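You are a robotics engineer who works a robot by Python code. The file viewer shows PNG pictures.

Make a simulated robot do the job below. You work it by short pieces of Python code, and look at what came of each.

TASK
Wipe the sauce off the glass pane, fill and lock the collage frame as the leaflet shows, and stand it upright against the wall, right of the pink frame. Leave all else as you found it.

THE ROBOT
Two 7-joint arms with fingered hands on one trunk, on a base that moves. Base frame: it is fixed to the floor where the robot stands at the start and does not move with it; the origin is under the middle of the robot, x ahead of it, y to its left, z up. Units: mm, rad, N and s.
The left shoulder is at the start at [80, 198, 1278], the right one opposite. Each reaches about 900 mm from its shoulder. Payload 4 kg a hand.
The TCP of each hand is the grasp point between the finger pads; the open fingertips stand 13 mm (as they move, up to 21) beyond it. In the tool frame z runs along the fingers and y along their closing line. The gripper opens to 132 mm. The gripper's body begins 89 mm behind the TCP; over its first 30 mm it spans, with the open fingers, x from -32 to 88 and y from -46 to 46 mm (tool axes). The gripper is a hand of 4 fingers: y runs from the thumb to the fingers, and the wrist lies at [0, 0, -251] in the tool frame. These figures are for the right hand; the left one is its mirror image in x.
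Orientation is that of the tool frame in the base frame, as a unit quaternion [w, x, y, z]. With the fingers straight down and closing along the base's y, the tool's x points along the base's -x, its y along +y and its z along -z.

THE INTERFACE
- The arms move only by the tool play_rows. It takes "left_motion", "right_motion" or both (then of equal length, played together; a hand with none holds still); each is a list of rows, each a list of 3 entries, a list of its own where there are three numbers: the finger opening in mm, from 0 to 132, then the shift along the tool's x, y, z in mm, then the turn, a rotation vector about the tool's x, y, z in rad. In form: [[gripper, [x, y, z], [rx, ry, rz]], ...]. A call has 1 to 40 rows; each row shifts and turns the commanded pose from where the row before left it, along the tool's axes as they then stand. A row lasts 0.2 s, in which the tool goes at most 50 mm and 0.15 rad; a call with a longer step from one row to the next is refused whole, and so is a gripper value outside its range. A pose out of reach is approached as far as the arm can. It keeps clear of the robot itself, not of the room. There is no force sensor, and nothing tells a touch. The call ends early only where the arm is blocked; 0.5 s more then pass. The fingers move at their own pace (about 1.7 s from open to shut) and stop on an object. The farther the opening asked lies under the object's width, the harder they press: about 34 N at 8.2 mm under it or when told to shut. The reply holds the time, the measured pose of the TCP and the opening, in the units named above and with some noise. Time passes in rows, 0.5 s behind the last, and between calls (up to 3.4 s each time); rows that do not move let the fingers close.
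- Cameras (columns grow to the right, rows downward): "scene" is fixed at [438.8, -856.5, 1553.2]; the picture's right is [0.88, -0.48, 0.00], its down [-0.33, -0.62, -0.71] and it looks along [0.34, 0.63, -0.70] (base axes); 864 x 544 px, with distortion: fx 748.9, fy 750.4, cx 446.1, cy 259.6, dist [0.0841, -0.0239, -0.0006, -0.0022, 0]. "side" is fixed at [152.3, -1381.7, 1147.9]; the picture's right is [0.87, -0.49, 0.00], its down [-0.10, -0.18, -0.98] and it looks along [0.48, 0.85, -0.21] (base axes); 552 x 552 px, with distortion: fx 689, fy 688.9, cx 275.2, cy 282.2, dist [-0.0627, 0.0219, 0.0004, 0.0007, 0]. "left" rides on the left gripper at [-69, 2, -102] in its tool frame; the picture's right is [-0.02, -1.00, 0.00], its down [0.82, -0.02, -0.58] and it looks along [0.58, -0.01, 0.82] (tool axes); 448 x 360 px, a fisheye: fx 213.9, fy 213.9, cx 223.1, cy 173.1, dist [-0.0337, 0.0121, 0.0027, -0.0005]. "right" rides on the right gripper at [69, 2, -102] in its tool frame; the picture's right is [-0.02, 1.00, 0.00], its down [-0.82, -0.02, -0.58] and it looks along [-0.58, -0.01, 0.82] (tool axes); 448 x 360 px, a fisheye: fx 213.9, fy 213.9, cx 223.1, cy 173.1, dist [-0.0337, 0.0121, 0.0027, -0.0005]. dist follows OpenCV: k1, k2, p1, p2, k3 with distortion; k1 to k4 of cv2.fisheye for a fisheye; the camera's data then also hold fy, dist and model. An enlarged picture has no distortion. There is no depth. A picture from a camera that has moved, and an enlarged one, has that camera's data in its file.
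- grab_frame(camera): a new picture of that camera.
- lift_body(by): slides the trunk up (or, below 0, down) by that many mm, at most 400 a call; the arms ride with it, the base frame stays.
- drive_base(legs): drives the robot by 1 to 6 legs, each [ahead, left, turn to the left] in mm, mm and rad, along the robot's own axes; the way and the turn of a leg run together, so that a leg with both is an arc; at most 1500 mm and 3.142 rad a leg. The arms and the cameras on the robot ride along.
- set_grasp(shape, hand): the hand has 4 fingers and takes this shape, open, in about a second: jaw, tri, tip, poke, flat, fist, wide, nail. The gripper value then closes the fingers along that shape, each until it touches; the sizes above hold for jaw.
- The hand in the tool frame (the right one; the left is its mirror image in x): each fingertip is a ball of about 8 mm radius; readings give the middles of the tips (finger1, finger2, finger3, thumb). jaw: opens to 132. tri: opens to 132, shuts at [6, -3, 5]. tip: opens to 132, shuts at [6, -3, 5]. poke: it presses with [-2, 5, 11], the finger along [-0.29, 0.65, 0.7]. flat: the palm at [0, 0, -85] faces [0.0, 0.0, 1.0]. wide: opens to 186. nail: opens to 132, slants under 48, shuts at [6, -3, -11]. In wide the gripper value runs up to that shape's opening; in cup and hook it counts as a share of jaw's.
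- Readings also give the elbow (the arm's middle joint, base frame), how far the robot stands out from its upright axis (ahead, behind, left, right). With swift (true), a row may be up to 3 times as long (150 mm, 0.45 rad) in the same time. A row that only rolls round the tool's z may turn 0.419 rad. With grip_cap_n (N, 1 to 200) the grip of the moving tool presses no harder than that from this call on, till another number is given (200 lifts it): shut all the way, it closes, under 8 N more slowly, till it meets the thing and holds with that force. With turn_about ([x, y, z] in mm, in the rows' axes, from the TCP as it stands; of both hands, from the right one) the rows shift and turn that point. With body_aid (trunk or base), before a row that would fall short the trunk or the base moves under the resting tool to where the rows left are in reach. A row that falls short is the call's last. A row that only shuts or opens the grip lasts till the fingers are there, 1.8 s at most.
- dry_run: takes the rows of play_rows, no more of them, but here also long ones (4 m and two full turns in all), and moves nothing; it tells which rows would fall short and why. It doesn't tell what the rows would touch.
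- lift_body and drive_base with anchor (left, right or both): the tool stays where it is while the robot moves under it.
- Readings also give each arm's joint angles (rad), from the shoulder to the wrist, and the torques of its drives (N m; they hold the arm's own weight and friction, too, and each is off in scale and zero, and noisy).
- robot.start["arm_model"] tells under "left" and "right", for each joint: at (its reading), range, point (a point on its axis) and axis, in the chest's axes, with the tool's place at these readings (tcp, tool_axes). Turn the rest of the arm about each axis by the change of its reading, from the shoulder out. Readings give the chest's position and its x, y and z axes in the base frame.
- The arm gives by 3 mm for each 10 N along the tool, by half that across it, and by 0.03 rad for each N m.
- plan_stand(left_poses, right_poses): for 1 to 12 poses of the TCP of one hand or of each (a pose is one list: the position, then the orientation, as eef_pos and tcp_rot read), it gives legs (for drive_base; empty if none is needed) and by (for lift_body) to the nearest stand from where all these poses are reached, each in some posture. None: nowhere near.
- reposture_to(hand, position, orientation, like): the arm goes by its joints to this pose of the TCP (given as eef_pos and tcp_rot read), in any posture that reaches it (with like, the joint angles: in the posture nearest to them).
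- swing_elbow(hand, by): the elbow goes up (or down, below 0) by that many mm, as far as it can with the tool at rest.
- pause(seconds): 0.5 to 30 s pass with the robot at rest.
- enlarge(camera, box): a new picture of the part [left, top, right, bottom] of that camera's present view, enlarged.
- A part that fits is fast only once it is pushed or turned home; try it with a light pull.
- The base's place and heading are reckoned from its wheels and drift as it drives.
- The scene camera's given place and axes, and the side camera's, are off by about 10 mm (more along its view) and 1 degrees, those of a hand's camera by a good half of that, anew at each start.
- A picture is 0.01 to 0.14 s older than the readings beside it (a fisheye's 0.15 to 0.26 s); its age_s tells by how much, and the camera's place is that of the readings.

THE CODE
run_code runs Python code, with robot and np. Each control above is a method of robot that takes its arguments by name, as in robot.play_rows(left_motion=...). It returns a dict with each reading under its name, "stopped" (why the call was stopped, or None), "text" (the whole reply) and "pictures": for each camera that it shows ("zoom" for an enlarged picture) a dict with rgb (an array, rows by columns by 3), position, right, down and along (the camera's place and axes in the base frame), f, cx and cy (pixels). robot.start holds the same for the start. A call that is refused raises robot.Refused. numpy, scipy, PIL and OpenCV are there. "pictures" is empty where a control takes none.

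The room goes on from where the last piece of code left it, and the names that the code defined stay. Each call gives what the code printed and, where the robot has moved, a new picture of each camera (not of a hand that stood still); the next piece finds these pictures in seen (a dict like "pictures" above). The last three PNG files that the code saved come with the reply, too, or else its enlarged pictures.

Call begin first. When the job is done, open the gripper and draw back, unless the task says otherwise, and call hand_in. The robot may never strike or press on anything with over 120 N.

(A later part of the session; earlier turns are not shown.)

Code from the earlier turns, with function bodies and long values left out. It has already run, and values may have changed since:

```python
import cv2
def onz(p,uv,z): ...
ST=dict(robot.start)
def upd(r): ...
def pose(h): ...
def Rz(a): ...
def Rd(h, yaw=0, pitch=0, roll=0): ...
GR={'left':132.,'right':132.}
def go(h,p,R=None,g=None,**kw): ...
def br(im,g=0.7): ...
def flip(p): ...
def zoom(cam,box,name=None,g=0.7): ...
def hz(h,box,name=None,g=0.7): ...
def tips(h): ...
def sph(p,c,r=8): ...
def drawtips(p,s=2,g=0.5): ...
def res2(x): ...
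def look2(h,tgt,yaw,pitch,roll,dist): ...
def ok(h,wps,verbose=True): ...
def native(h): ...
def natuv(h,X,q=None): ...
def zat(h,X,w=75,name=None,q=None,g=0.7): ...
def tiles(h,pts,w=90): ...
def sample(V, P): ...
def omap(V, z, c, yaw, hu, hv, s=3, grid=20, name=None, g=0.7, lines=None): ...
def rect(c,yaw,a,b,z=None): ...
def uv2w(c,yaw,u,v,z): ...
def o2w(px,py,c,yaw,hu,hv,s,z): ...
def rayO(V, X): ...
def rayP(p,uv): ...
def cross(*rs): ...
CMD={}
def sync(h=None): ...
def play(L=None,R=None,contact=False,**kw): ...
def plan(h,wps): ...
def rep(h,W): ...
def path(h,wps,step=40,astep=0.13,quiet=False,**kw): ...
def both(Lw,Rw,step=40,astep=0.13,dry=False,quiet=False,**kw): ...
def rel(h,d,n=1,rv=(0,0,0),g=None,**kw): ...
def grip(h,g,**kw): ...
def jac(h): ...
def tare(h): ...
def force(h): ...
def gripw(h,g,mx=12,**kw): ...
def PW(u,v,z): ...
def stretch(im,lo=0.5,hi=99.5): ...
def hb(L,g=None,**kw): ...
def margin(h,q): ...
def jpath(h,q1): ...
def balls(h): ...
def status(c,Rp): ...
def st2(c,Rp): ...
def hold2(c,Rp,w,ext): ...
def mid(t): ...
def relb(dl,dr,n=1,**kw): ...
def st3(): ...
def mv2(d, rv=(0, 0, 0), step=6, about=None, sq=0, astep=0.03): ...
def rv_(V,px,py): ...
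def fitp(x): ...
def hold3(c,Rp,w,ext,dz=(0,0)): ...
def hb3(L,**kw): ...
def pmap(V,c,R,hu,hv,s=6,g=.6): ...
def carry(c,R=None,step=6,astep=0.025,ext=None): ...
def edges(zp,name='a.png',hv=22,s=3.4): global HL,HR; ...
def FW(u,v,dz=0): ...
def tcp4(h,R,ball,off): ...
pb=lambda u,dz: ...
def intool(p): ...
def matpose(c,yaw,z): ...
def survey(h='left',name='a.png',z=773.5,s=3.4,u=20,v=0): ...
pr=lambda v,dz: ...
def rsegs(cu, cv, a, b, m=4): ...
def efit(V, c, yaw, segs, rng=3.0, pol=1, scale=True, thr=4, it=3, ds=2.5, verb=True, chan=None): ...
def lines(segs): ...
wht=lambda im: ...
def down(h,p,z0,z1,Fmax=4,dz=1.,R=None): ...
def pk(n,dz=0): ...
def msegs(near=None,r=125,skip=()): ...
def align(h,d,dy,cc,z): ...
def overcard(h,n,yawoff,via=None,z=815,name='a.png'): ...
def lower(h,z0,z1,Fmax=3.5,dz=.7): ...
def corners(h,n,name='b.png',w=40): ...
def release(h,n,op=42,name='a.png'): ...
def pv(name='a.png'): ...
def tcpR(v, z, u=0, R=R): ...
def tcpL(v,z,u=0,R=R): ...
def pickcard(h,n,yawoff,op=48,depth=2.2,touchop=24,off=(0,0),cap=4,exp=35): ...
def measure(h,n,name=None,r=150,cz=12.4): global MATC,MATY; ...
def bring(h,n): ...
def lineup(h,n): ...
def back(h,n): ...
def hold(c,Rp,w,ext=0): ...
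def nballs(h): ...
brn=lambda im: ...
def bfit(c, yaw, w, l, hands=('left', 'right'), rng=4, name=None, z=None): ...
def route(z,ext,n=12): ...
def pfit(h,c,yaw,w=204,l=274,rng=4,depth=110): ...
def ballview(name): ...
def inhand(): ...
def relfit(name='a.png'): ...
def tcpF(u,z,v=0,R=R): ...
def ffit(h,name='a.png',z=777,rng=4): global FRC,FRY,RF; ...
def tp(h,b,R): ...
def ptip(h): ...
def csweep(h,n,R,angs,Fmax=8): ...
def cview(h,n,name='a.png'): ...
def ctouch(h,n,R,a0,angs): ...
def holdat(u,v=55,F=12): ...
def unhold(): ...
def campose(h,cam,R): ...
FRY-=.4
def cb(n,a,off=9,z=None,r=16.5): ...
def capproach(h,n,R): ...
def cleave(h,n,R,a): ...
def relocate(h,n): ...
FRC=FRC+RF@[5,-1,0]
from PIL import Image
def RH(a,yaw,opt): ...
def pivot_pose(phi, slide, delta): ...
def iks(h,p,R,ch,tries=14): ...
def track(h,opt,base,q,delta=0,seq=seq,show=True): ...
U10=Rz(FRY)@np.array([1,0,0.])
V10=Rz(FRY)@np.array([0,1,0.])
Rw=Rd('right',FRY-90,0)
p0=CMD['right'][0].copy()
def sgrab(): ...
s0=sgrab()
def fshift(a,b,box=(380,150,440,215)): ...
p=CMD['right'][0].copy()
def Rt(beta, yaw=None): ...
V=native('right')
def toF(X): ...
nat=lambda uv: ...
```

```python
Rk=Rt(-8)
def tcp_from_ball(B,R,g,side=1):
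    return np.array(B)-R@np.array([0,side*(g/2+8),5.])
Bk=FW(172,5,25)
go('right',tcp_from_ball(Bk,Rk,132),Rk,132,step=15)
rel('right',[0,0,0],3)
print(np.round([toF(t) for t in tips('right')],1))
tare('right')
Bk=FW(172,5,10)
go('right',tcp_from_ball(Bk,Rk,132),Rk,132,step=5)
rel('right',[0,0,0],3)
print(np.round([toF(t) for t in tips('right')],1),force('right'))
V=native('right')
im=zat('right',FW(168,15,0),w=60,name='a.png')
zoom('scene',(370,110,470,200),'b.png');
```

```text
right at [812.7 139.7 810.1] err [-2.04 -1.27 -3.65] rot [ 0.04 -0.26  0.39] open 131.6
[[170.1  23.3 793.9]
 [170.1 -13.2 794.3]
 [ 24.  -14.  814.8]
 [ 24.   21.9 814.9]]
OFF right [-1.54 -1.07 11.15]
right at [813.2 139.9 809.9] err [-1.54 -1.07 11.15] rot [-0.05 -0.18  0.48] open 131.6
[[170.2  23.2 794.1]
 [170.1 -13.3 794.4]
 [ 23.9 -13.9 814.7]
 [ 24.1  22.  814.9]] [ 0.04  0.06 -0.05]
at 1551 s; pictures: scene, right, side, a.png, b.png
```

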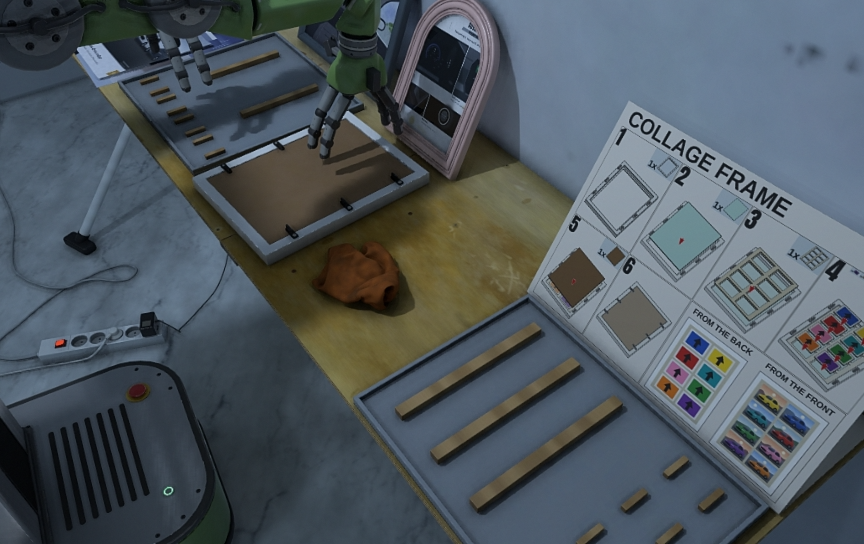

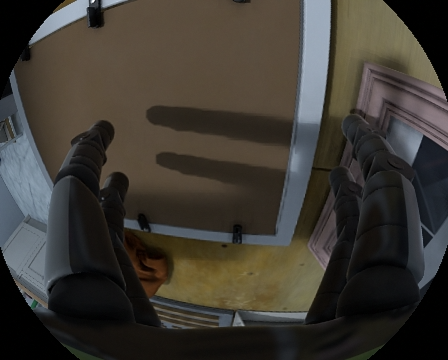

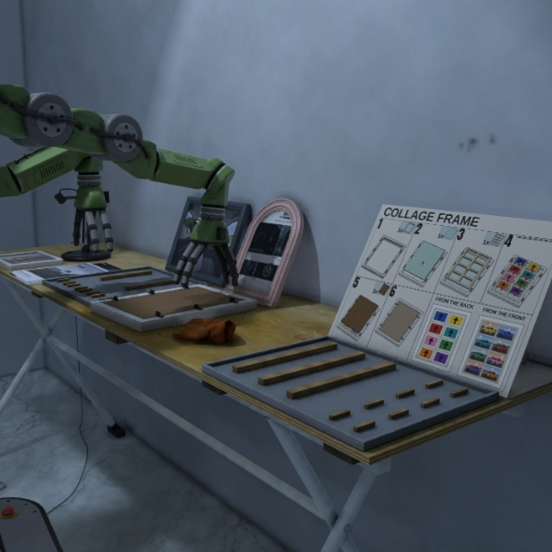

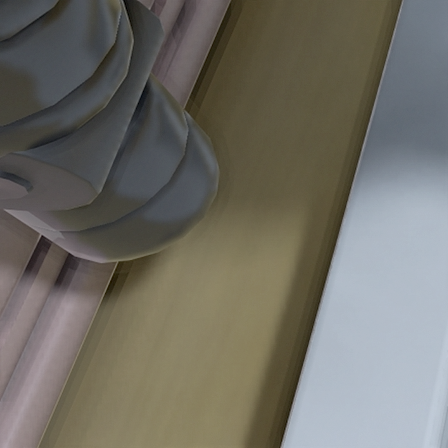

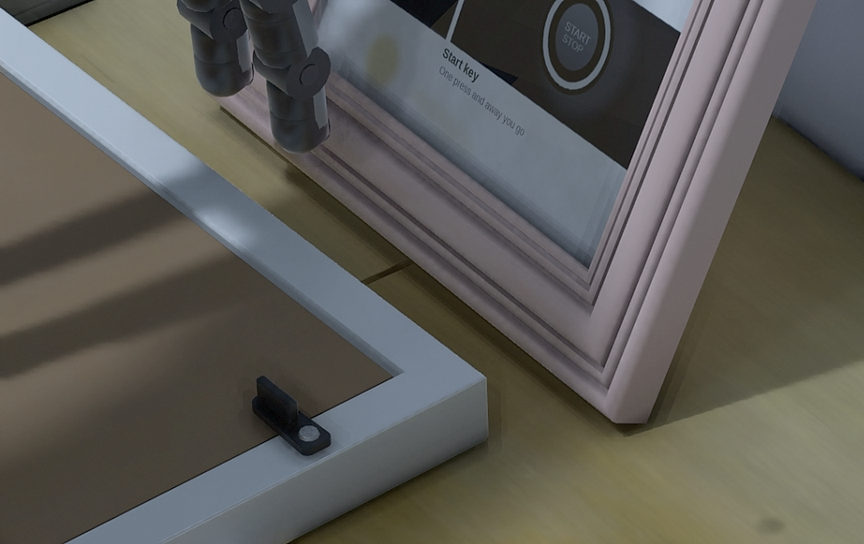

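```python
print(ST['stopped'],ST['right_joint angles'])
sync()
go('right',FW(-60,0,100),Rt(0),132)
upd(robot.drive_base(legs=[[70,0,0]])); sync()
print(ST['robot x, y, heading'])
go('right',FW(0,0,125),Rd('right',FRY,-10),132)
_=ffit('right'); print(FRC,FRY)
U10=Rz(FRY)@np.array([1,0,0.]); V10=Rz(FRY)@np.array([0,1,0.])
Rk=Rt(-8)
Bk=FW(172,5,30)
print(ok('right',[(FW(0,0,100),Rt(0),132),(tcp_from_ball(Bk,Rk,132),Rk,132),(tcp_from_ball(FW(172,5,-7),Rk,132),Rk,132)]))
```

```text
None [-0.328, 1.216, -0.051, 0.213, 0.593, -1.831, 0.714]
right at [657.3 107.6 872.3] err [-1.47 -0.04 -1.2 ] rot [ 0.15  0.18 -0.13] open 131.6
[248.4, 145.1, -0.001]
right at [715.8 118.5 899.5] err [-2.01  0.17  1.  ] rot [ 0.   -0.32 -0.01] open 131.6
fit c [719.39 119.88 774.09] yaw 10.24 inl 283/424 per side [75, 77, 85, 46]
[719.39 119.88 773.5 ] 10.241399807234849
True
at 1559 s; pictures: scene, right, left, side, a.png
```

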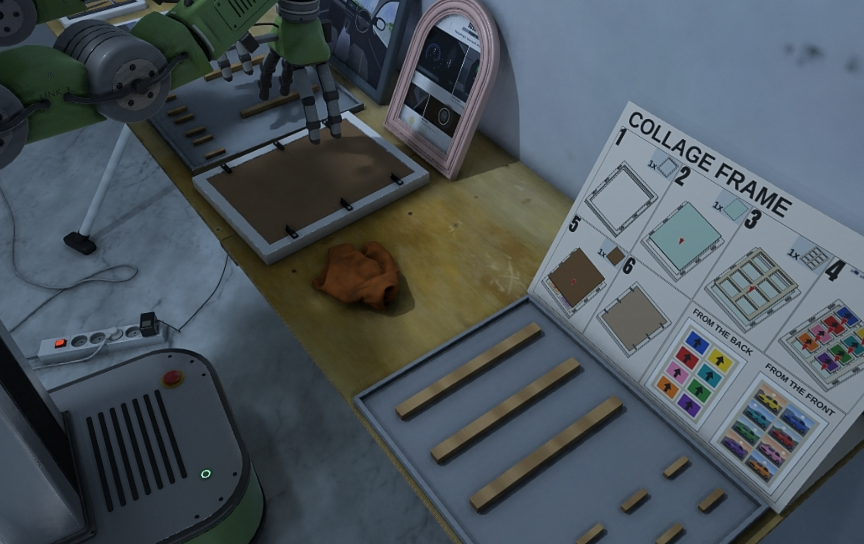

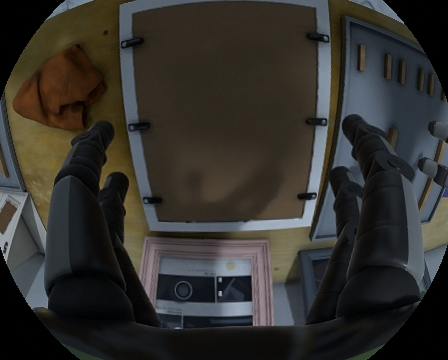

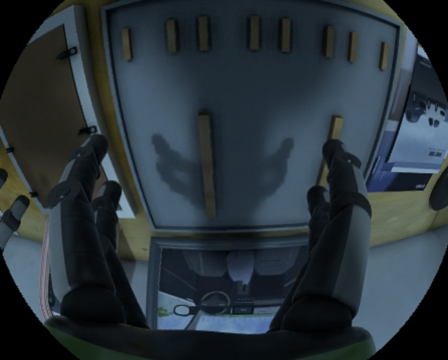

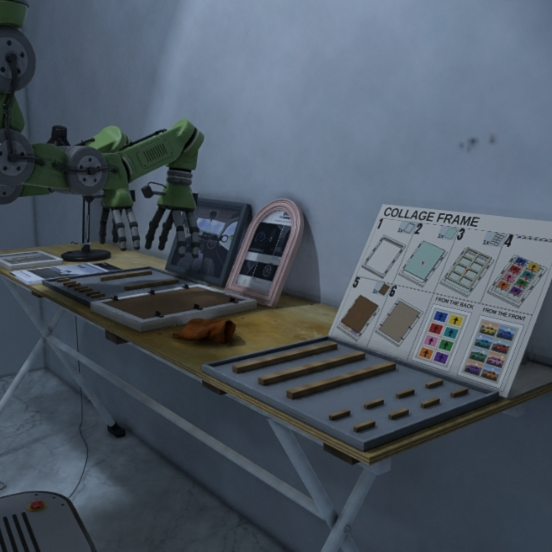

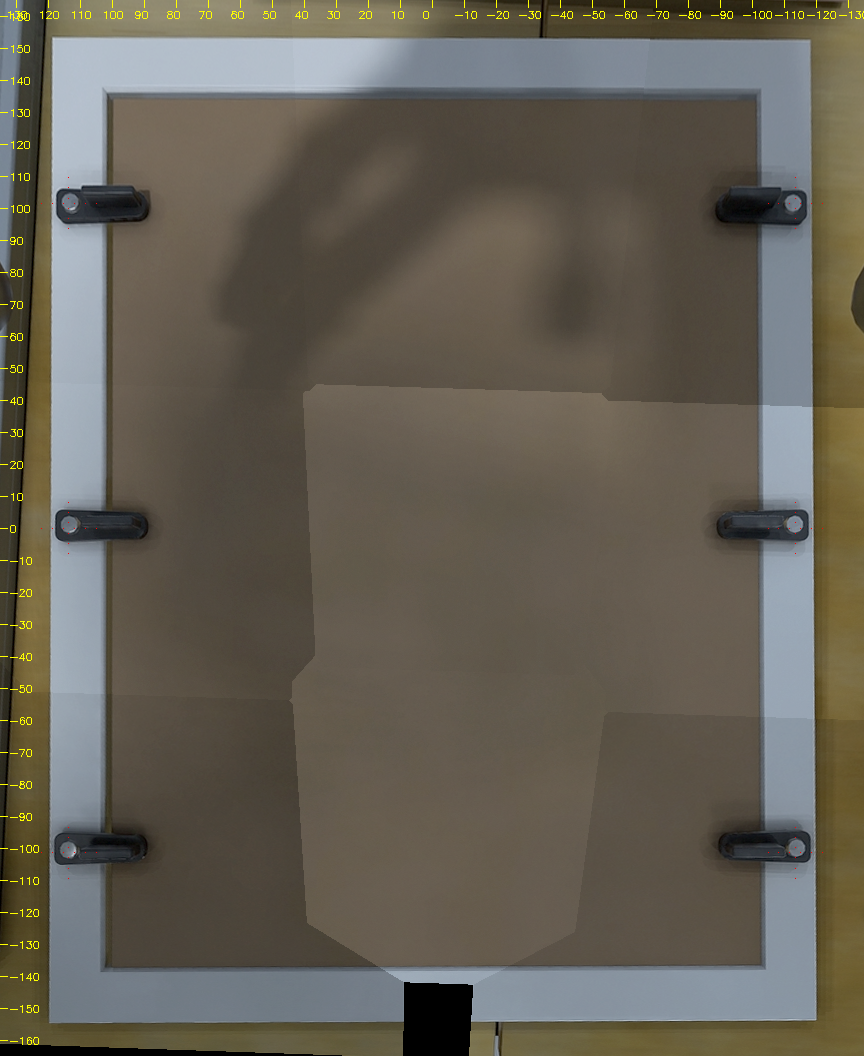

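```python
path('right',[(FW(0,0,100),Rt(0),132),(tcp_from_ball(FW(171,0,35),Rk,132),Rk,132)])
rel('right',[0,0,0],3)
tare('right')
for dz in (25,15,9,5,1,-3,-7):
    go('right',tcp_from_ball(FW(171,0,dz),Rk,132),Rk,132,step=5,quiet=True)
    F=force('right')
    print(dz,np.round([toF(t) for t in tips('right')],1)[:3].tolist(),np.round(F,1))
    if np.linalg.norm(F)>3.5: break
zoom('scene',(350,100,470,200),'b.png');
```

```text
right at [815.2 137.4 822.8] err [-1.04  0.03 -0.95] rot [-0.    0.47 -0.4 ] open 131.6
25 [[170.9, 18.2, 799.2], [170.4, -18.3, 799.4], [24.2, -17.3, 819.7]] [-0.1  0.2 -0.5]
15 [[172.2, 18.3, 787.7], [171.8, -18.2, 787.9], [25.7, -17.6, 808.4]] [-0.4  0.3 -0.7]
9 [[171.2, 17.3, 782.7], [170.8, -19.2, 782.9], [24.7, -18.6, 803.4]] [-0.5  0.1 -0.1]
5 [[171.7, 18.1, 778.9], [171.3, -18.4, 779.1], [25.1, -17.8, 799.6]] [-0.5  0.4  0.5]
1 [[171.1, 18.8, 774.2], [170.7, -17.7, 774.4], [24.5, -17.1, 794.9]] [-0.6  0.2 -0.6]
-3 [[171.6, 18.3, 770.0], [171.2, -18.2, 770.2], [25.0, -17.6, 790.7]] [-0.6  0.4  0.1]
-7 [[171.3, 18.8, 766.0], [170.9, -17.7, 766.2], [24.7, -17.1, 786.7]] [-0.5  0.1 -0.5]
at 1568 s; pictures: scene, right, side, b.png
```

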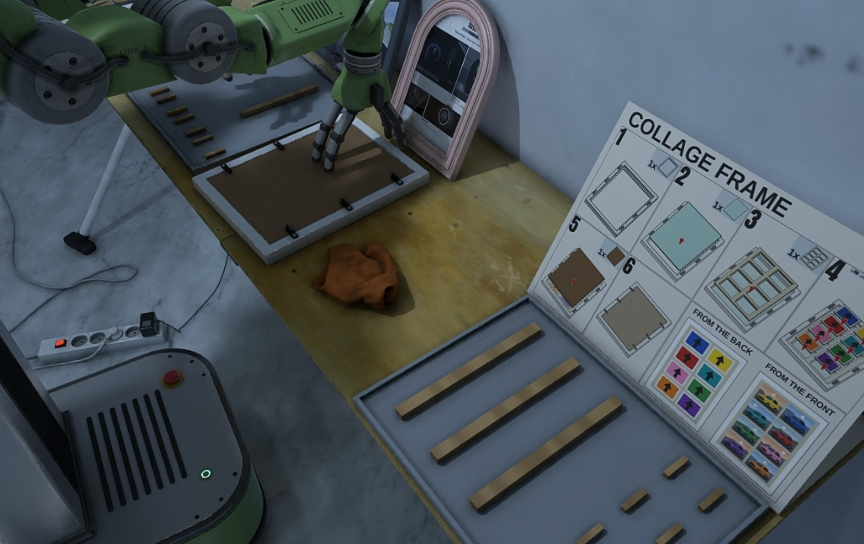

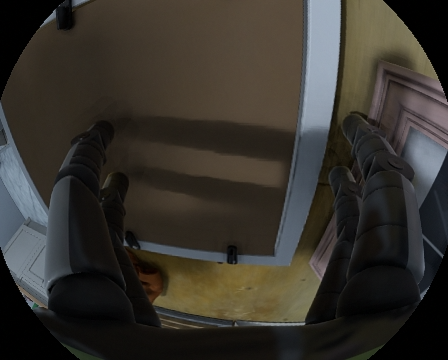

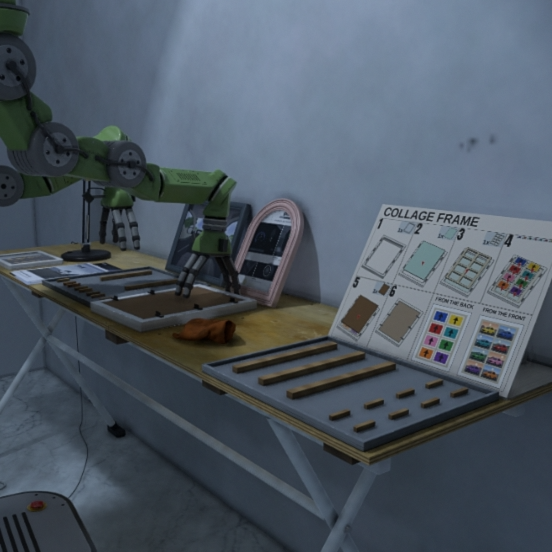

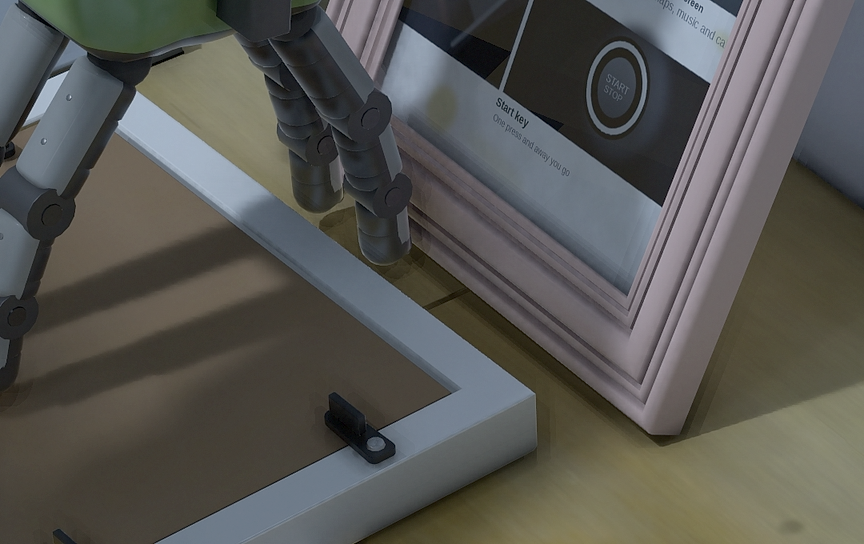

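```python
s0=sgrab()
for u in (165,160,154,146,138,129,119):
    go('right',tcp_from_ball(FW(u,0,-7),Rk,132),Rk,132,step=3,quiet=True)
    F=force('right')
    print(u,np.round([toF(t) for t in tips('right')],1)[:2].tolist(),np.round(F,1),fshift(s0,sgrab()))
    if np.linalg.norm(F)>15: break
```

```text
165 [[165.2, 18.4, 767.2], [164.9, -18.1, 767.4]] [-0.5  0.3 -0.4] (0, 0, 1.0)
160 [[162.8, 17.7, 765.7], [163.5, -18.0, 766.1]] [ 1.8 -0.1 -0.2] (0, 0, 1.0)
154 [[155.6, 18.8, 766.4], [155.9, -17.8, 767.7]] [2.  0.7 0.7] (-3, 1, 0.95)
146 [[146.5, 18.3, 766.8], [146.4, -18.1, 766.3]] [1.7 1.1 2.5] (-7, 3, 0.96)
138 [[138.4, 18.5, 766.3], [137.6, -17.9, 765.9]] [3.  0.6 0.8] (-11, 6, 0.98)
129 [[130.5, 18.2, 766.5], [129.7, -18.2, 766.1]] [2.9 0.6 2.8] (-15, 8, 0.97)
119 [[118.1, 19.0, 765.0], [117.3, -17.4, 764.6]] [2.  0.5 2.5] (-21, 11, 0.95)
at 1575 s; pictures: scene, right, side
```

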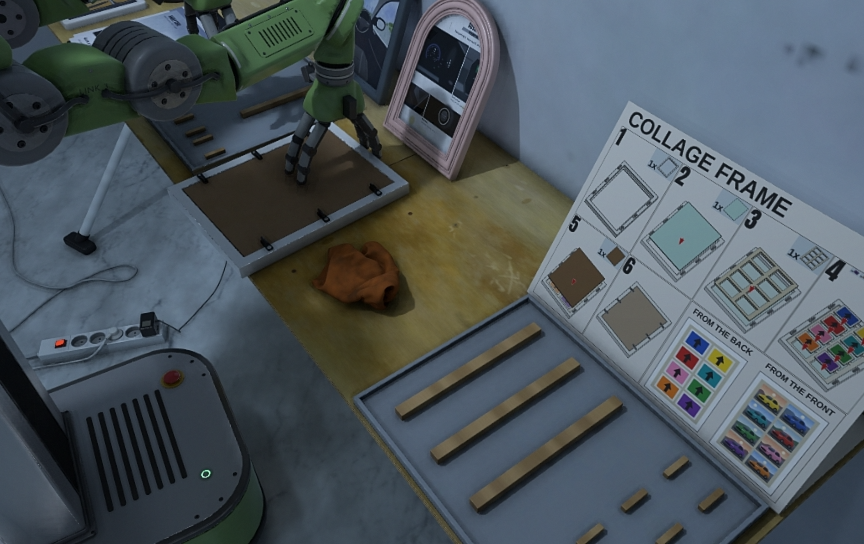

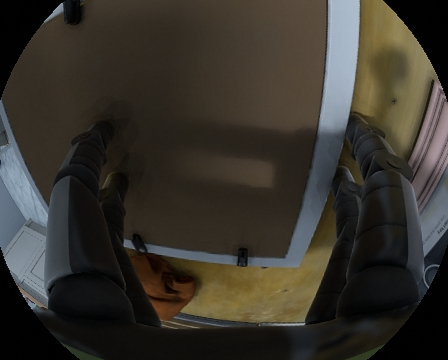

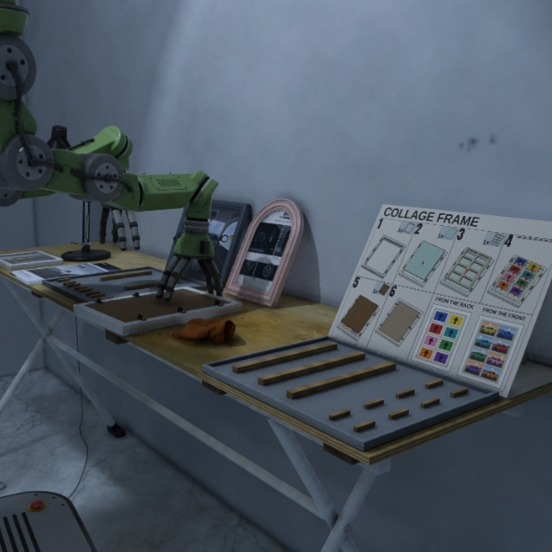

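```python
go('right',tcp_from_ball(FW(126,0,-7),Rk,132),Rk,132,step=4,quiet=True)
go('right',tcp_from_ball(FW(126,0,50),Rk,132),Rk,132,step=15,quiet=True)
FRC=FW(-45,0,0)
go('right',FW(0,0,125),Rd('right',FRY,-10),132)
_=ffit('right'); _=ffit('right'); print(FRC,FRY)
U10=Rz(FRY)@np.array([1,0,0.]); V10=Rz(FRY)@np.array([0,1,0.])
VF0=native('right')
Image.fromarray(br(VF0['rgb'])).resize((1344,1080),Image.LANCZOS).save('b.png')
```

```text
right at [675.8 111.7 899.8] err [ 0.7  -0.17  1.3 ] rot [ 0.   -0.2   0.13] open 131.6
fit c [675.01 110.85 774.65] yaw 11.08 inl 257/424 per side [92, 46, 82, 37]
fit c [674.99 110.83 774.6 ] yaw 11.00 inl 267/424 per side [92, 39, 105, 31]
[674.99 110.83 773.5 ] 10.99562859825173
at 1581 s; pictures: scene, right, side, a.png, b.png
```

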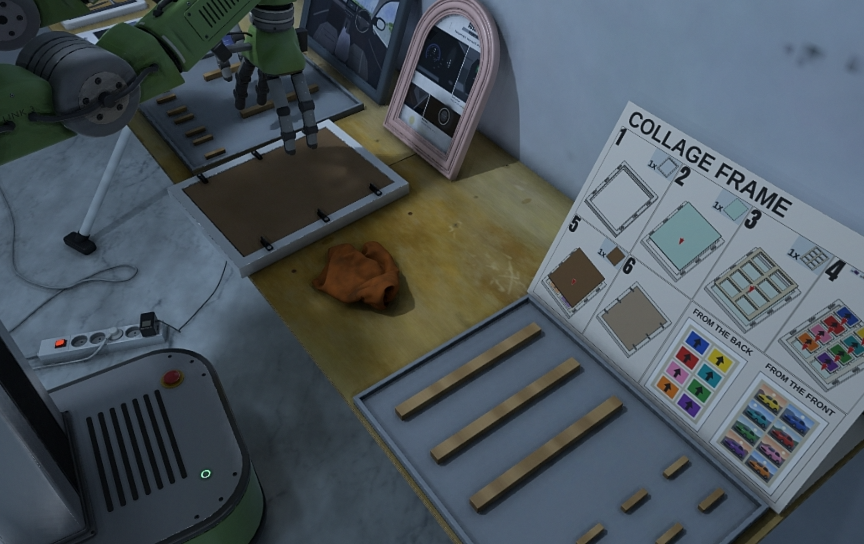

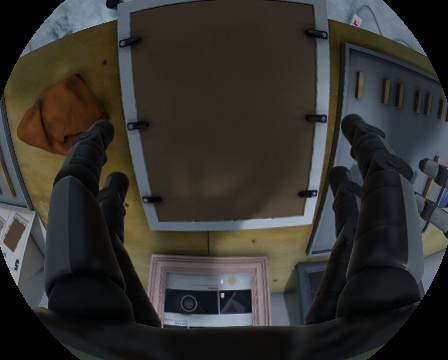

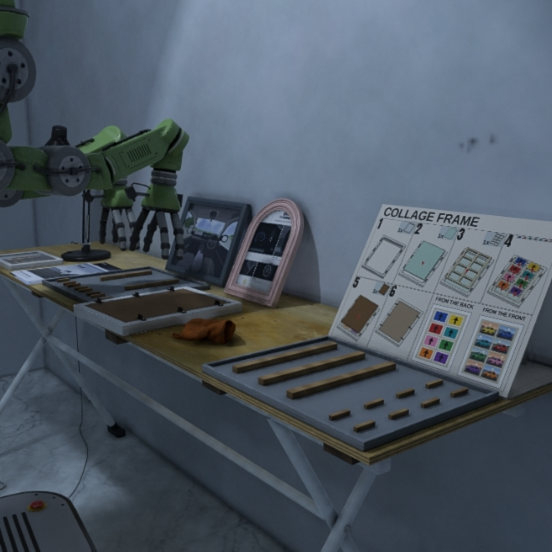

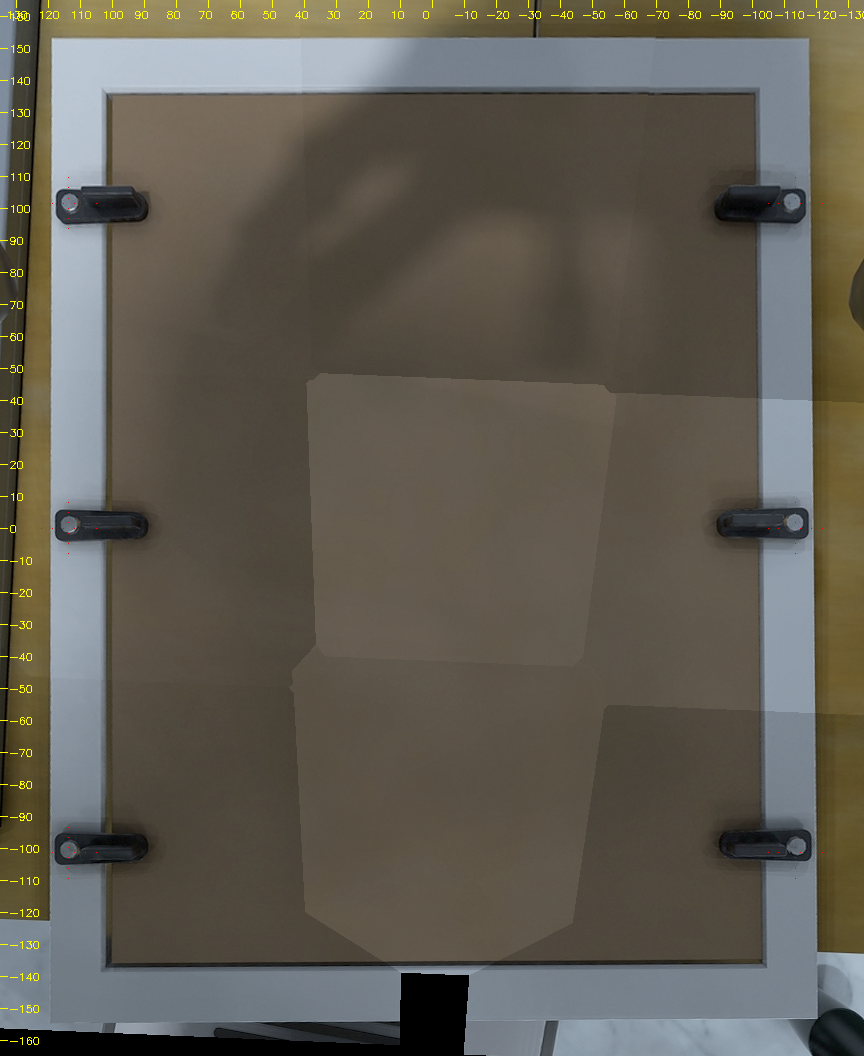

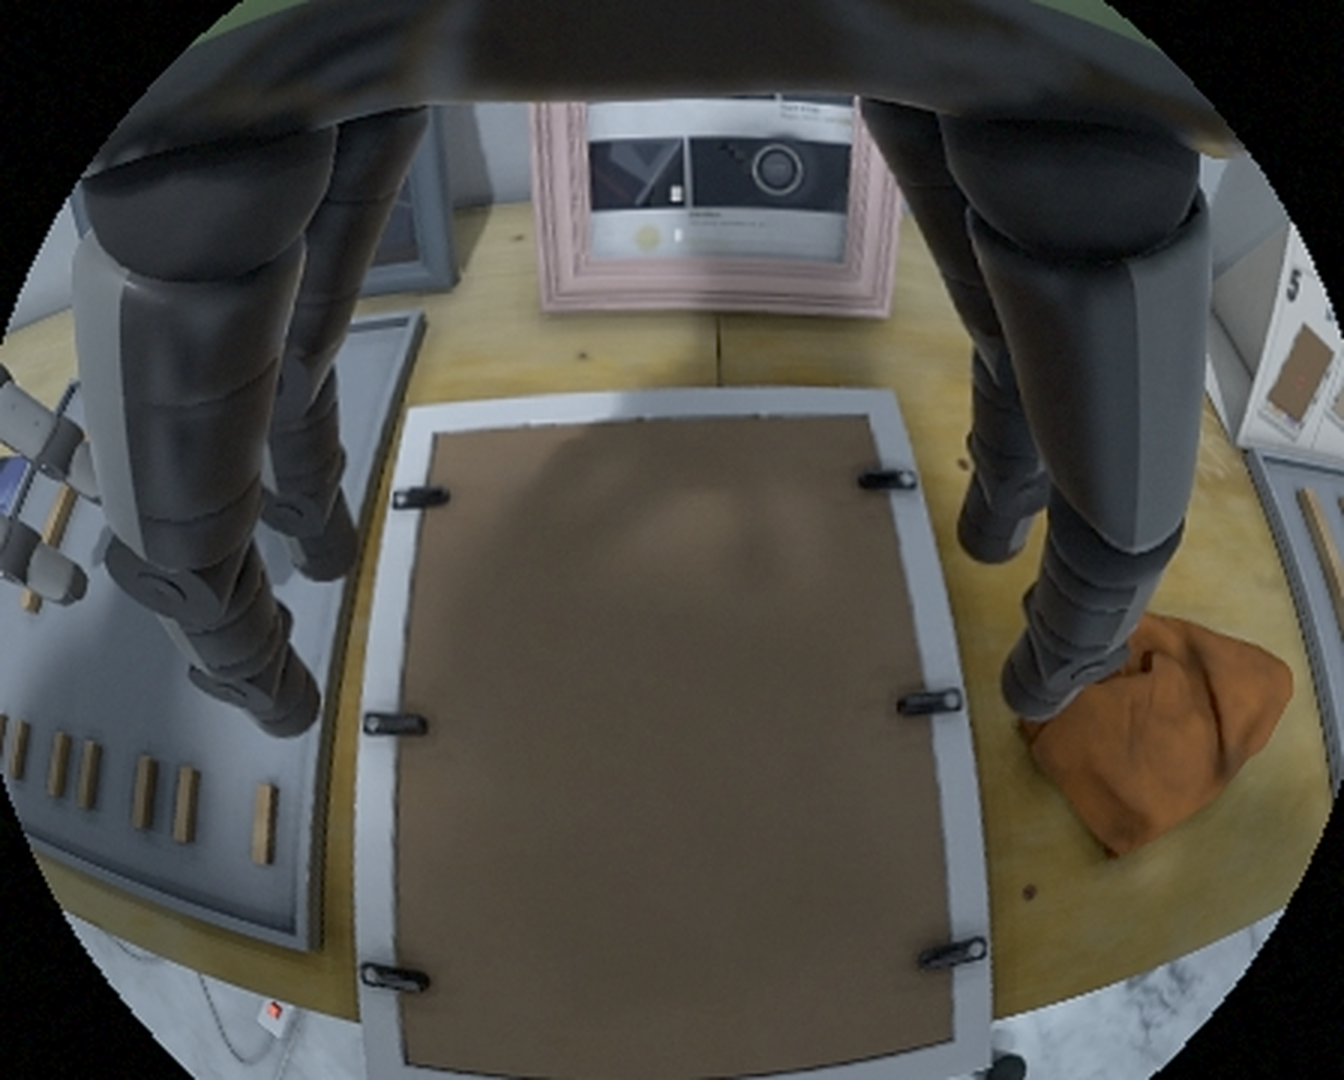

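```python
for name,uv,z in [('edge',(355,1020),751),('edge',(200,978),751),('edge',(70,912),751),('edge',(995,1020),751),('edge',(1150,975),751),('edge',(1280,910),751),('wall',(460,210),751),('wall',(528,201),751),('pinkL',(543,312),757),('pinkR',(890,316),757),('tray far R',(424,314),763),('tray near R',(315,948),763),('leaflet foot',(1238,443),751),('rtray farL',(1245,450),763)]:
    X=onz(VF0,(uv[0]/3-0.33,uv[1]/3-0.33),z); print(name,toF(X),np.round(X))
```

```text
edge [-131.7  135.9  751. ] [520. 219. 751.]
edge [-132.   226.1  751. ] [502. 308. 751.]
edge [-123.9  335.8  751. ] [489. 417. 751.]
edge [-143.7 -136.5  751. ] [560. -51. 751.]
edge [-150.5 -227.7  751. ] [ 571. -141.  751.]
edge [-152.6 -340.2  751. ] [ 590. -252.  751.]
wall [365.5 136.4 751. ] [1008.  314.  751.]
wall [365.9  84.7 751. ] [1018.  264.  751.]
pinkL [232.9  59.7 757. ] [892. 214. 757.]
pinkR [ 227.2 -142.3  757. ] [925.  15. 757.]
tray far R [236.3 131.5 763. ] [882. 285. 763.]
tray near R [-97.7 147.  763. ] [551. 237. 763.]
leaflet foot [ 153.7 -422.3  751. ] [ 906. -274.  751.]
rtray farL [ 139.4 -408.2  763. ] [ 890. -263.  763.]
at 1581 s; pictures: none, as the robot has not moved
```

```python
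Rk=Rt(-8)
path('right',[(FW(20,0,100),Rt(0),132),(tcp_from_ball(FW(174,0,35),Rk,132),Rk,132)])
rel('right',[0,0,0],3)
tare('right')
go('right',tcp_from_ball(FW(174,0,-7),Rk,132),Rk,132,step=7)
print(force('right'))
for u in (165,157,149,141):
    go('right',tcp_from_ball(FW(u,0,-7),Rk,132),Rk,132,step=3,quiet=True)
    F=force('right'); print(u,np.round(F,1))
    if np.linalg.norm(F)>15: break
go('right',tcp_from_ball(FW(149,0,-7),Rk,132),Rk,132,step=4,quiet=True)
go('right',tcp_from_ball(FW(149,0,50),Rk,132),Rk,132,step=15,quiet=True)
FRC=FW(-22,0,0)
go('right',FW(0,0,125),Rd('right',FRY,-10),132)
_=ffit('right'); _=ffit('right'); print(FRC,FRY)
U10=Rz(FRY)@np.array([1,0,0.]); V10=Rz(FRY)@np.array([0,1,0.])
print('table edge u at v=0:',toF(np.array([540,84,751.])))
```

```text
right at [774.4 128.8 823.2] err [-0.15 -1.37 -0.55] rot [ 0.13  0.57 -0.27] open 131.6
right at [775.4 130.3 782.3] err [0.85 0.13 0.55] rot [ 0.17  0.25 -0.11] open 131.6
[ 0.19 -0.16 -0.1 ]
165 [ 1.2 -0.1  0.2]
157 [2.3 0.9 1.5]
149 [2.3 0.3 1.1]
141 [3.1 0.4 0.9]
right at [652.3 105.5 898.7] err [-1.1  -1.14  0.2 ] rot [ 0.08 -0.07  0.41] open 131.9
fit c [651.25 105.39 773.61] yaw 11.21 inl 255/424 per side [92, 47, 82, 34]
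fit c [651.33 105.28 773.65] yaw 11.25 inl 253/424 per side [92, 49, 76, 36]
[651.33 105.28 773.5 ] 11.245907936088798
table edge u at v=0: [-113.3    0.8  751. ]
at 1596 s; pictures: scene, right, side, a.png
```

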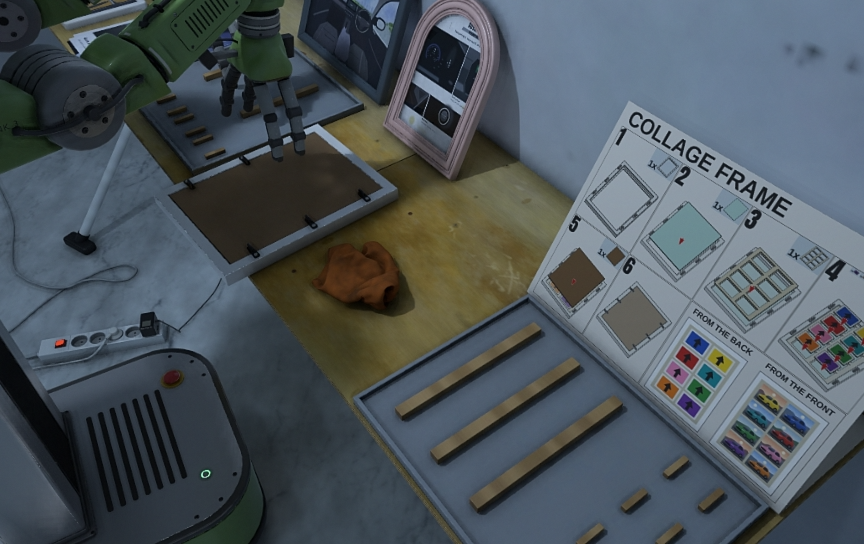

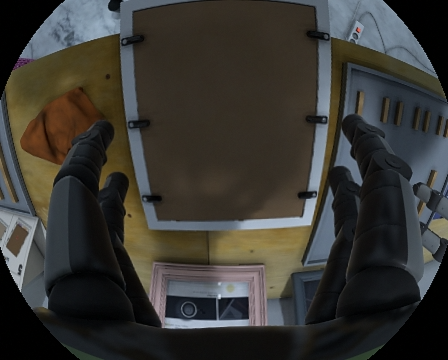

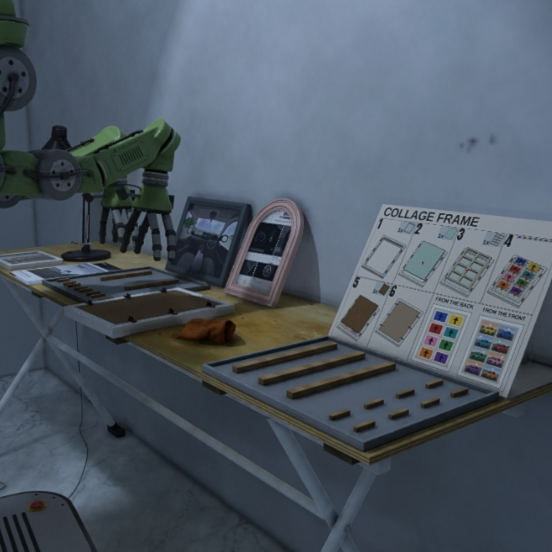

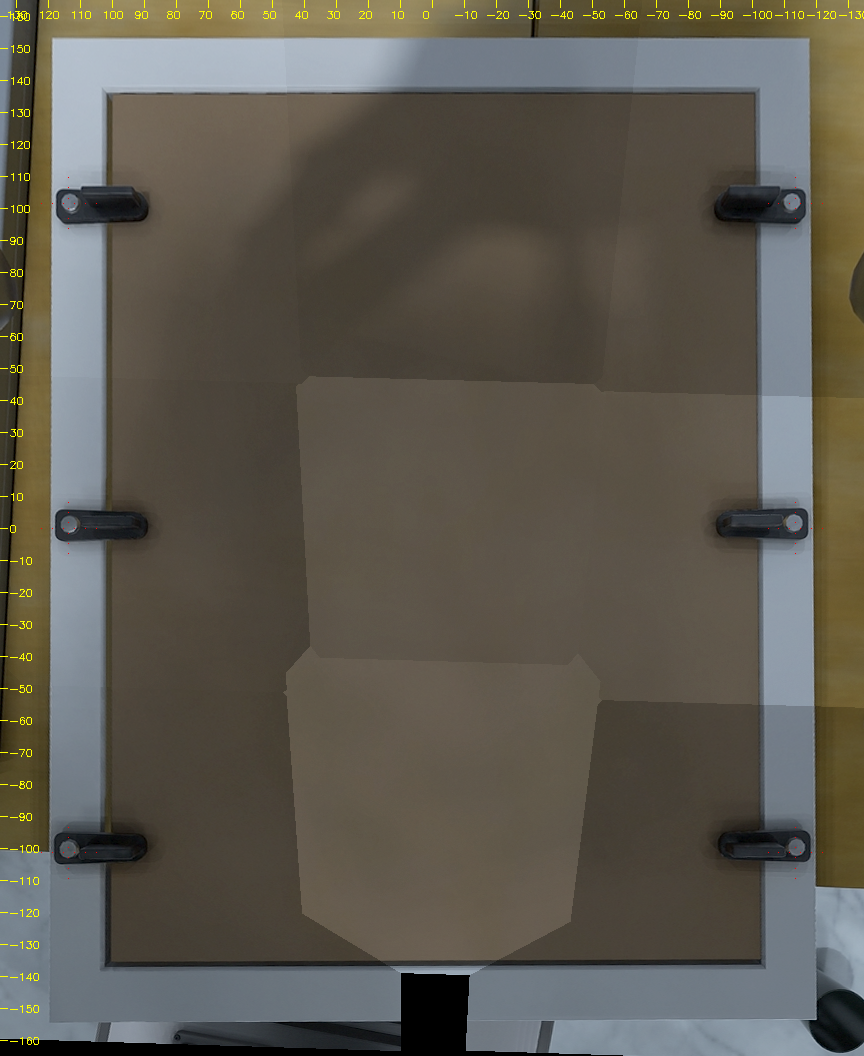

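```python
TH=8.7
UT=Rz(TH)@np.array([1,0,0.]); VT=Rz(TH)@np.array([0,1,0.])
def TW(a,b,z): return a*UT+b*VT+np.array([0,0,z])
def toT(X): X=np.array(X); return np.round([X@UT,X@VT,X[2]],1)
wps=[(TW(740,-266,920),Rd('right',TH,0),60),(TW(880,-266,900),Rd('right',TH,12),60)]
print(ok('right',wps))
path('right',wps)
rel('right',[0,0,0],2)
VS1=native('right')
Image.fromarray(br(VS1['rgb'])).resize((1344,1080),Image.LANCZOS).save('a.png')
```

```text
True
right at [ 910.1 -131.9  900.5] err [-0.01 -2.07  0.5 ] rot [-0.06  0.48  0.29] open 59.5
at 1600 s; pictures: scene, right, side, a.png
```

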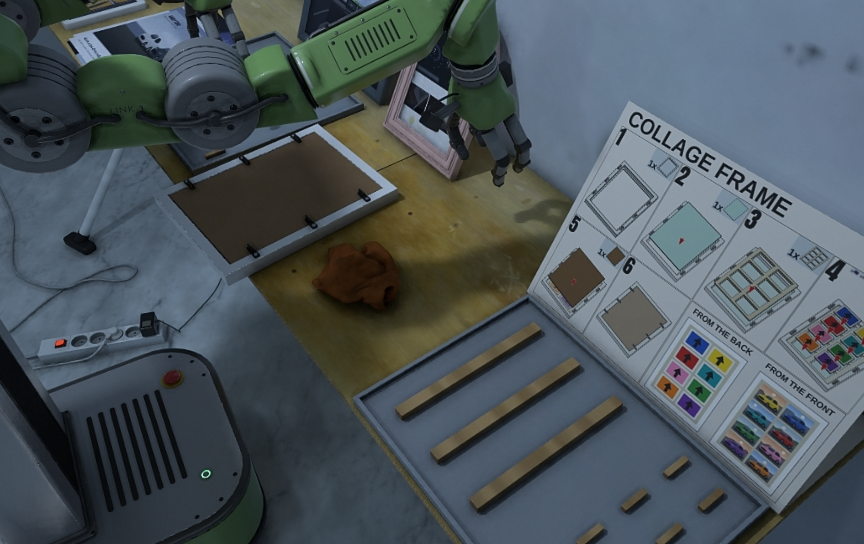

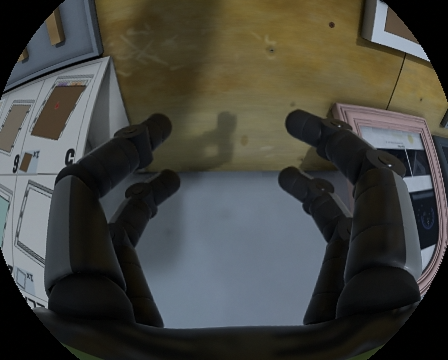

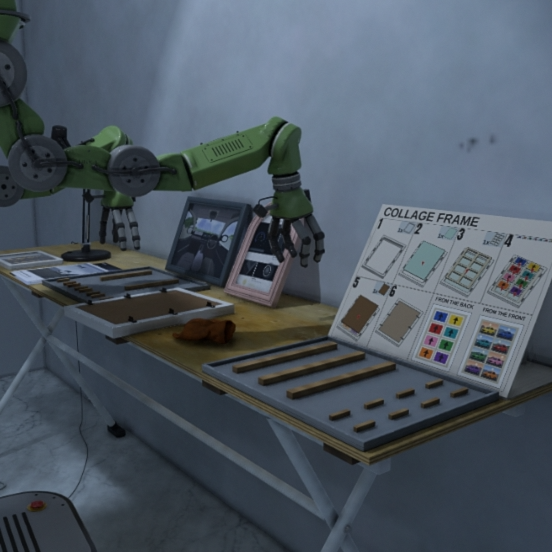

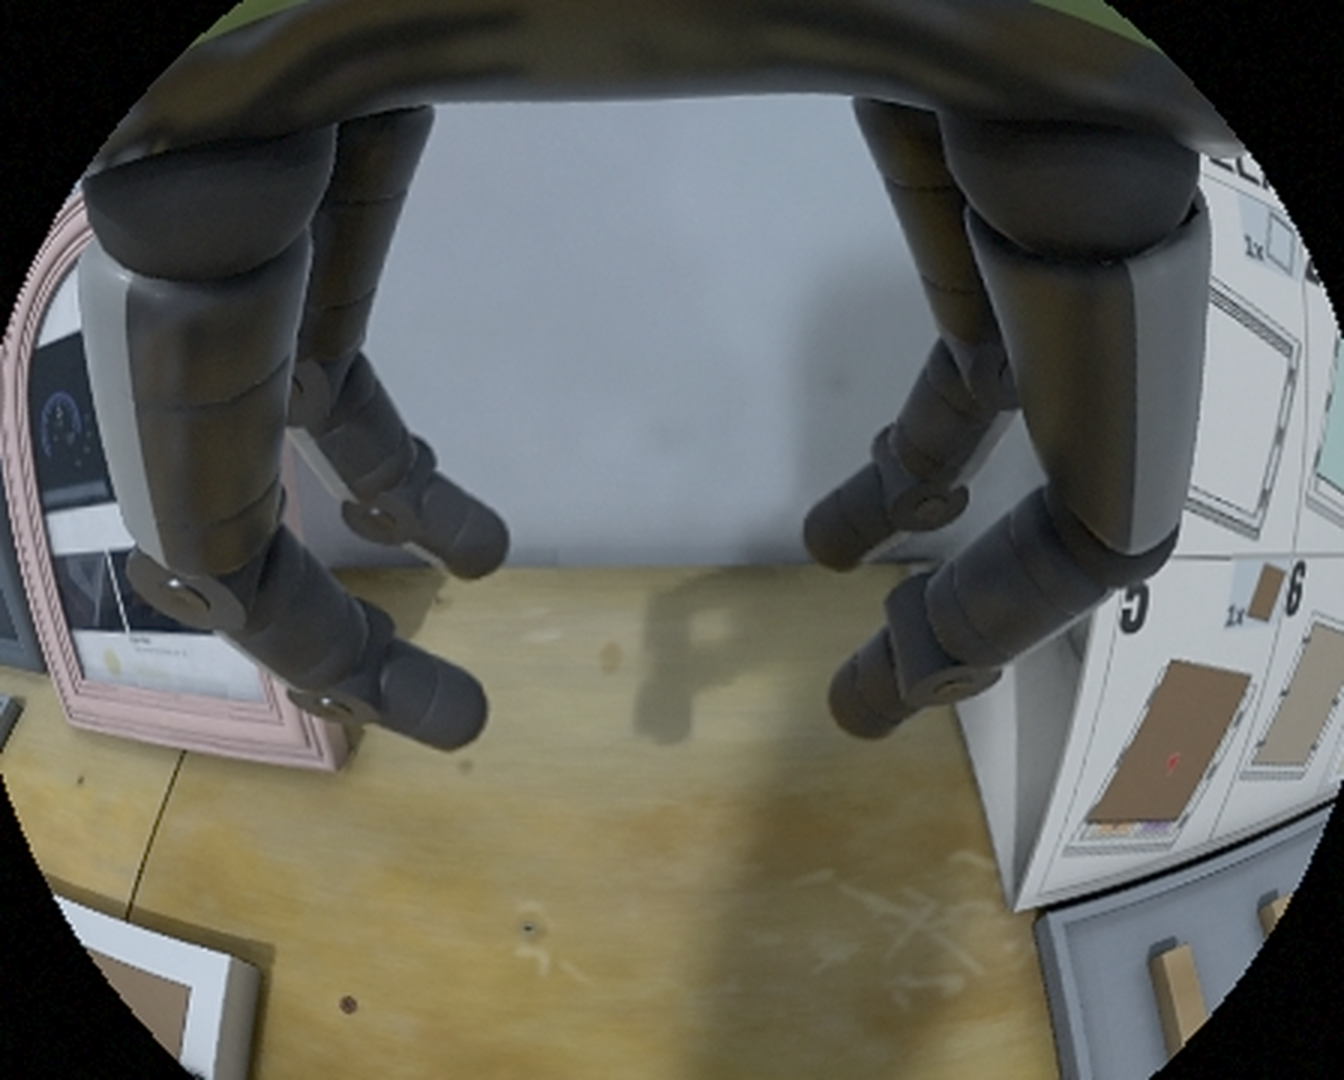

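```python
for name,uv,z in [('back',(345,569),751),('back',(540,567),751),('back',(660,567),751),('back',(790,566),751),('back',(915,564),751),('pinkR front',(337,770),757),('pinkR back',(350,752),751),('pinkL',(70,724),757),('leaf foot',(1017,910),751),('leaf base',(958,712),753),('leaf base',(985,810),753),('rtray farL',(1036,918),763),('knot',(529,929),751),('knot2',(348,1004),751),('knot3',(466,766),751),('knot4',(611,656),751),('knot5',(443,598),751)]:
    X=onz(VS1,(uv[0]/3-0.33,uv[1]/3-0.33),z); print(name,toT(X),np.round(X))
```

```text
back [1045.1  -83.3  751. ] [1046.   76.  751.]
back [1043.5 -202.7  751. ] [1062.  -42.  751.]
back [1041.6 -266.5  751. ] [1070. -106.  751.]
back [1040.1 -335.1  751. ] [1079. -174.  751.]
back [1039.2 -406.7  751. ] [1089. -245.  751.]
pinkR front [ 914.4 -125.   757. ] [923.  15. 757.]
pinkR back [ 927.2 -125.5  751. ] [936.  16. 751.]
pinkL [914.7  78.8 757. ] [892. 216. 757.]
leaf foot [ 845.3 -403.6  751. ] [ 897. -271.  751.]
leaf base [ 941.5 -400.2  753. ] [ 991. -253.  753.]
leaf base [ 891.5 -399.3  753. ] [ 942. -260.  753.]
rtray farL [ 838.  -404.2  763. ] [ 889. -273.  763.]
knot [ 855.  -216.5  751. ] [878. -85. 751.]
knot2 [ 814.5 -147.9  751. ] [827. -23. 751.]
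knot3 [ 924.5 -183.2  751. ] [942. -41. 751.]
knot4 [ 983.8 -243.3  751. ] [1009.  -92.  751.]
knot5 [1021.8 -152.4  751. ] [1033.    4.  751.]
at 1600 s; pictures: none, as the robot has not moved
```

```python
Rq=Rd('right',TH,55)
wps=[(TW(1000,-263,960),Rq,60)]
print(ok('right',wps+[(TW(1045,-263,960),Rq,60)]))
path('right',wps)
rel('right',[0,0,0],3)
tare('right')
print(np.array([toT(t) for t in tips('right')]))
for a in np.arange(1008,1050,2.0):
    go('right',TW(a,-263,960),Rq,60,quiet=True)
    F=force('right'); Fa=F@UT
    am=max(toT(t)[0] for t in tips('right'))
    print(a,'tip a',am,'F',round(Fa,1))
    if Fa<-4.5: break
VS2=native('right')
zoom('side',(250,180,380,310),'a.png');
go('right',TW(990,-263,960),Rq,60,step=10)
```

```text
True
right at [1025.5 -108.8  960.1] err [-2.78 -0.09  0.1 ] rot [-0.2   0.    0.13] open 59.5
[[ 991.1 -224.   942.3]
 [1011.9 -224.4  972.4]
 [1012.1 -300.9  971.9]
 [ 991.6 -301.   942.3]]
1008.0 tip a 1023.1 F -0.3
1010.0 tip a 1025.3 F -2.7
1012.0 tip a 1026.1 F -2.9
1014.0 tip a 1029.0 F -0.1
1016.0 tip a 1031.5 F -2.6
1018.0 tip a 1032.7 F -2.3
1020.0 tip a 1035.0 F -0.8
1022.0 tip a 1035.2 F -6.0
right at [1018.6 -109.4  961.1] err [0.21 0.83 1.1 ] rot [-0.15  0.06  0.02] open 60.1
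at 1608 s; pictures: scene, right, side, a.png
```

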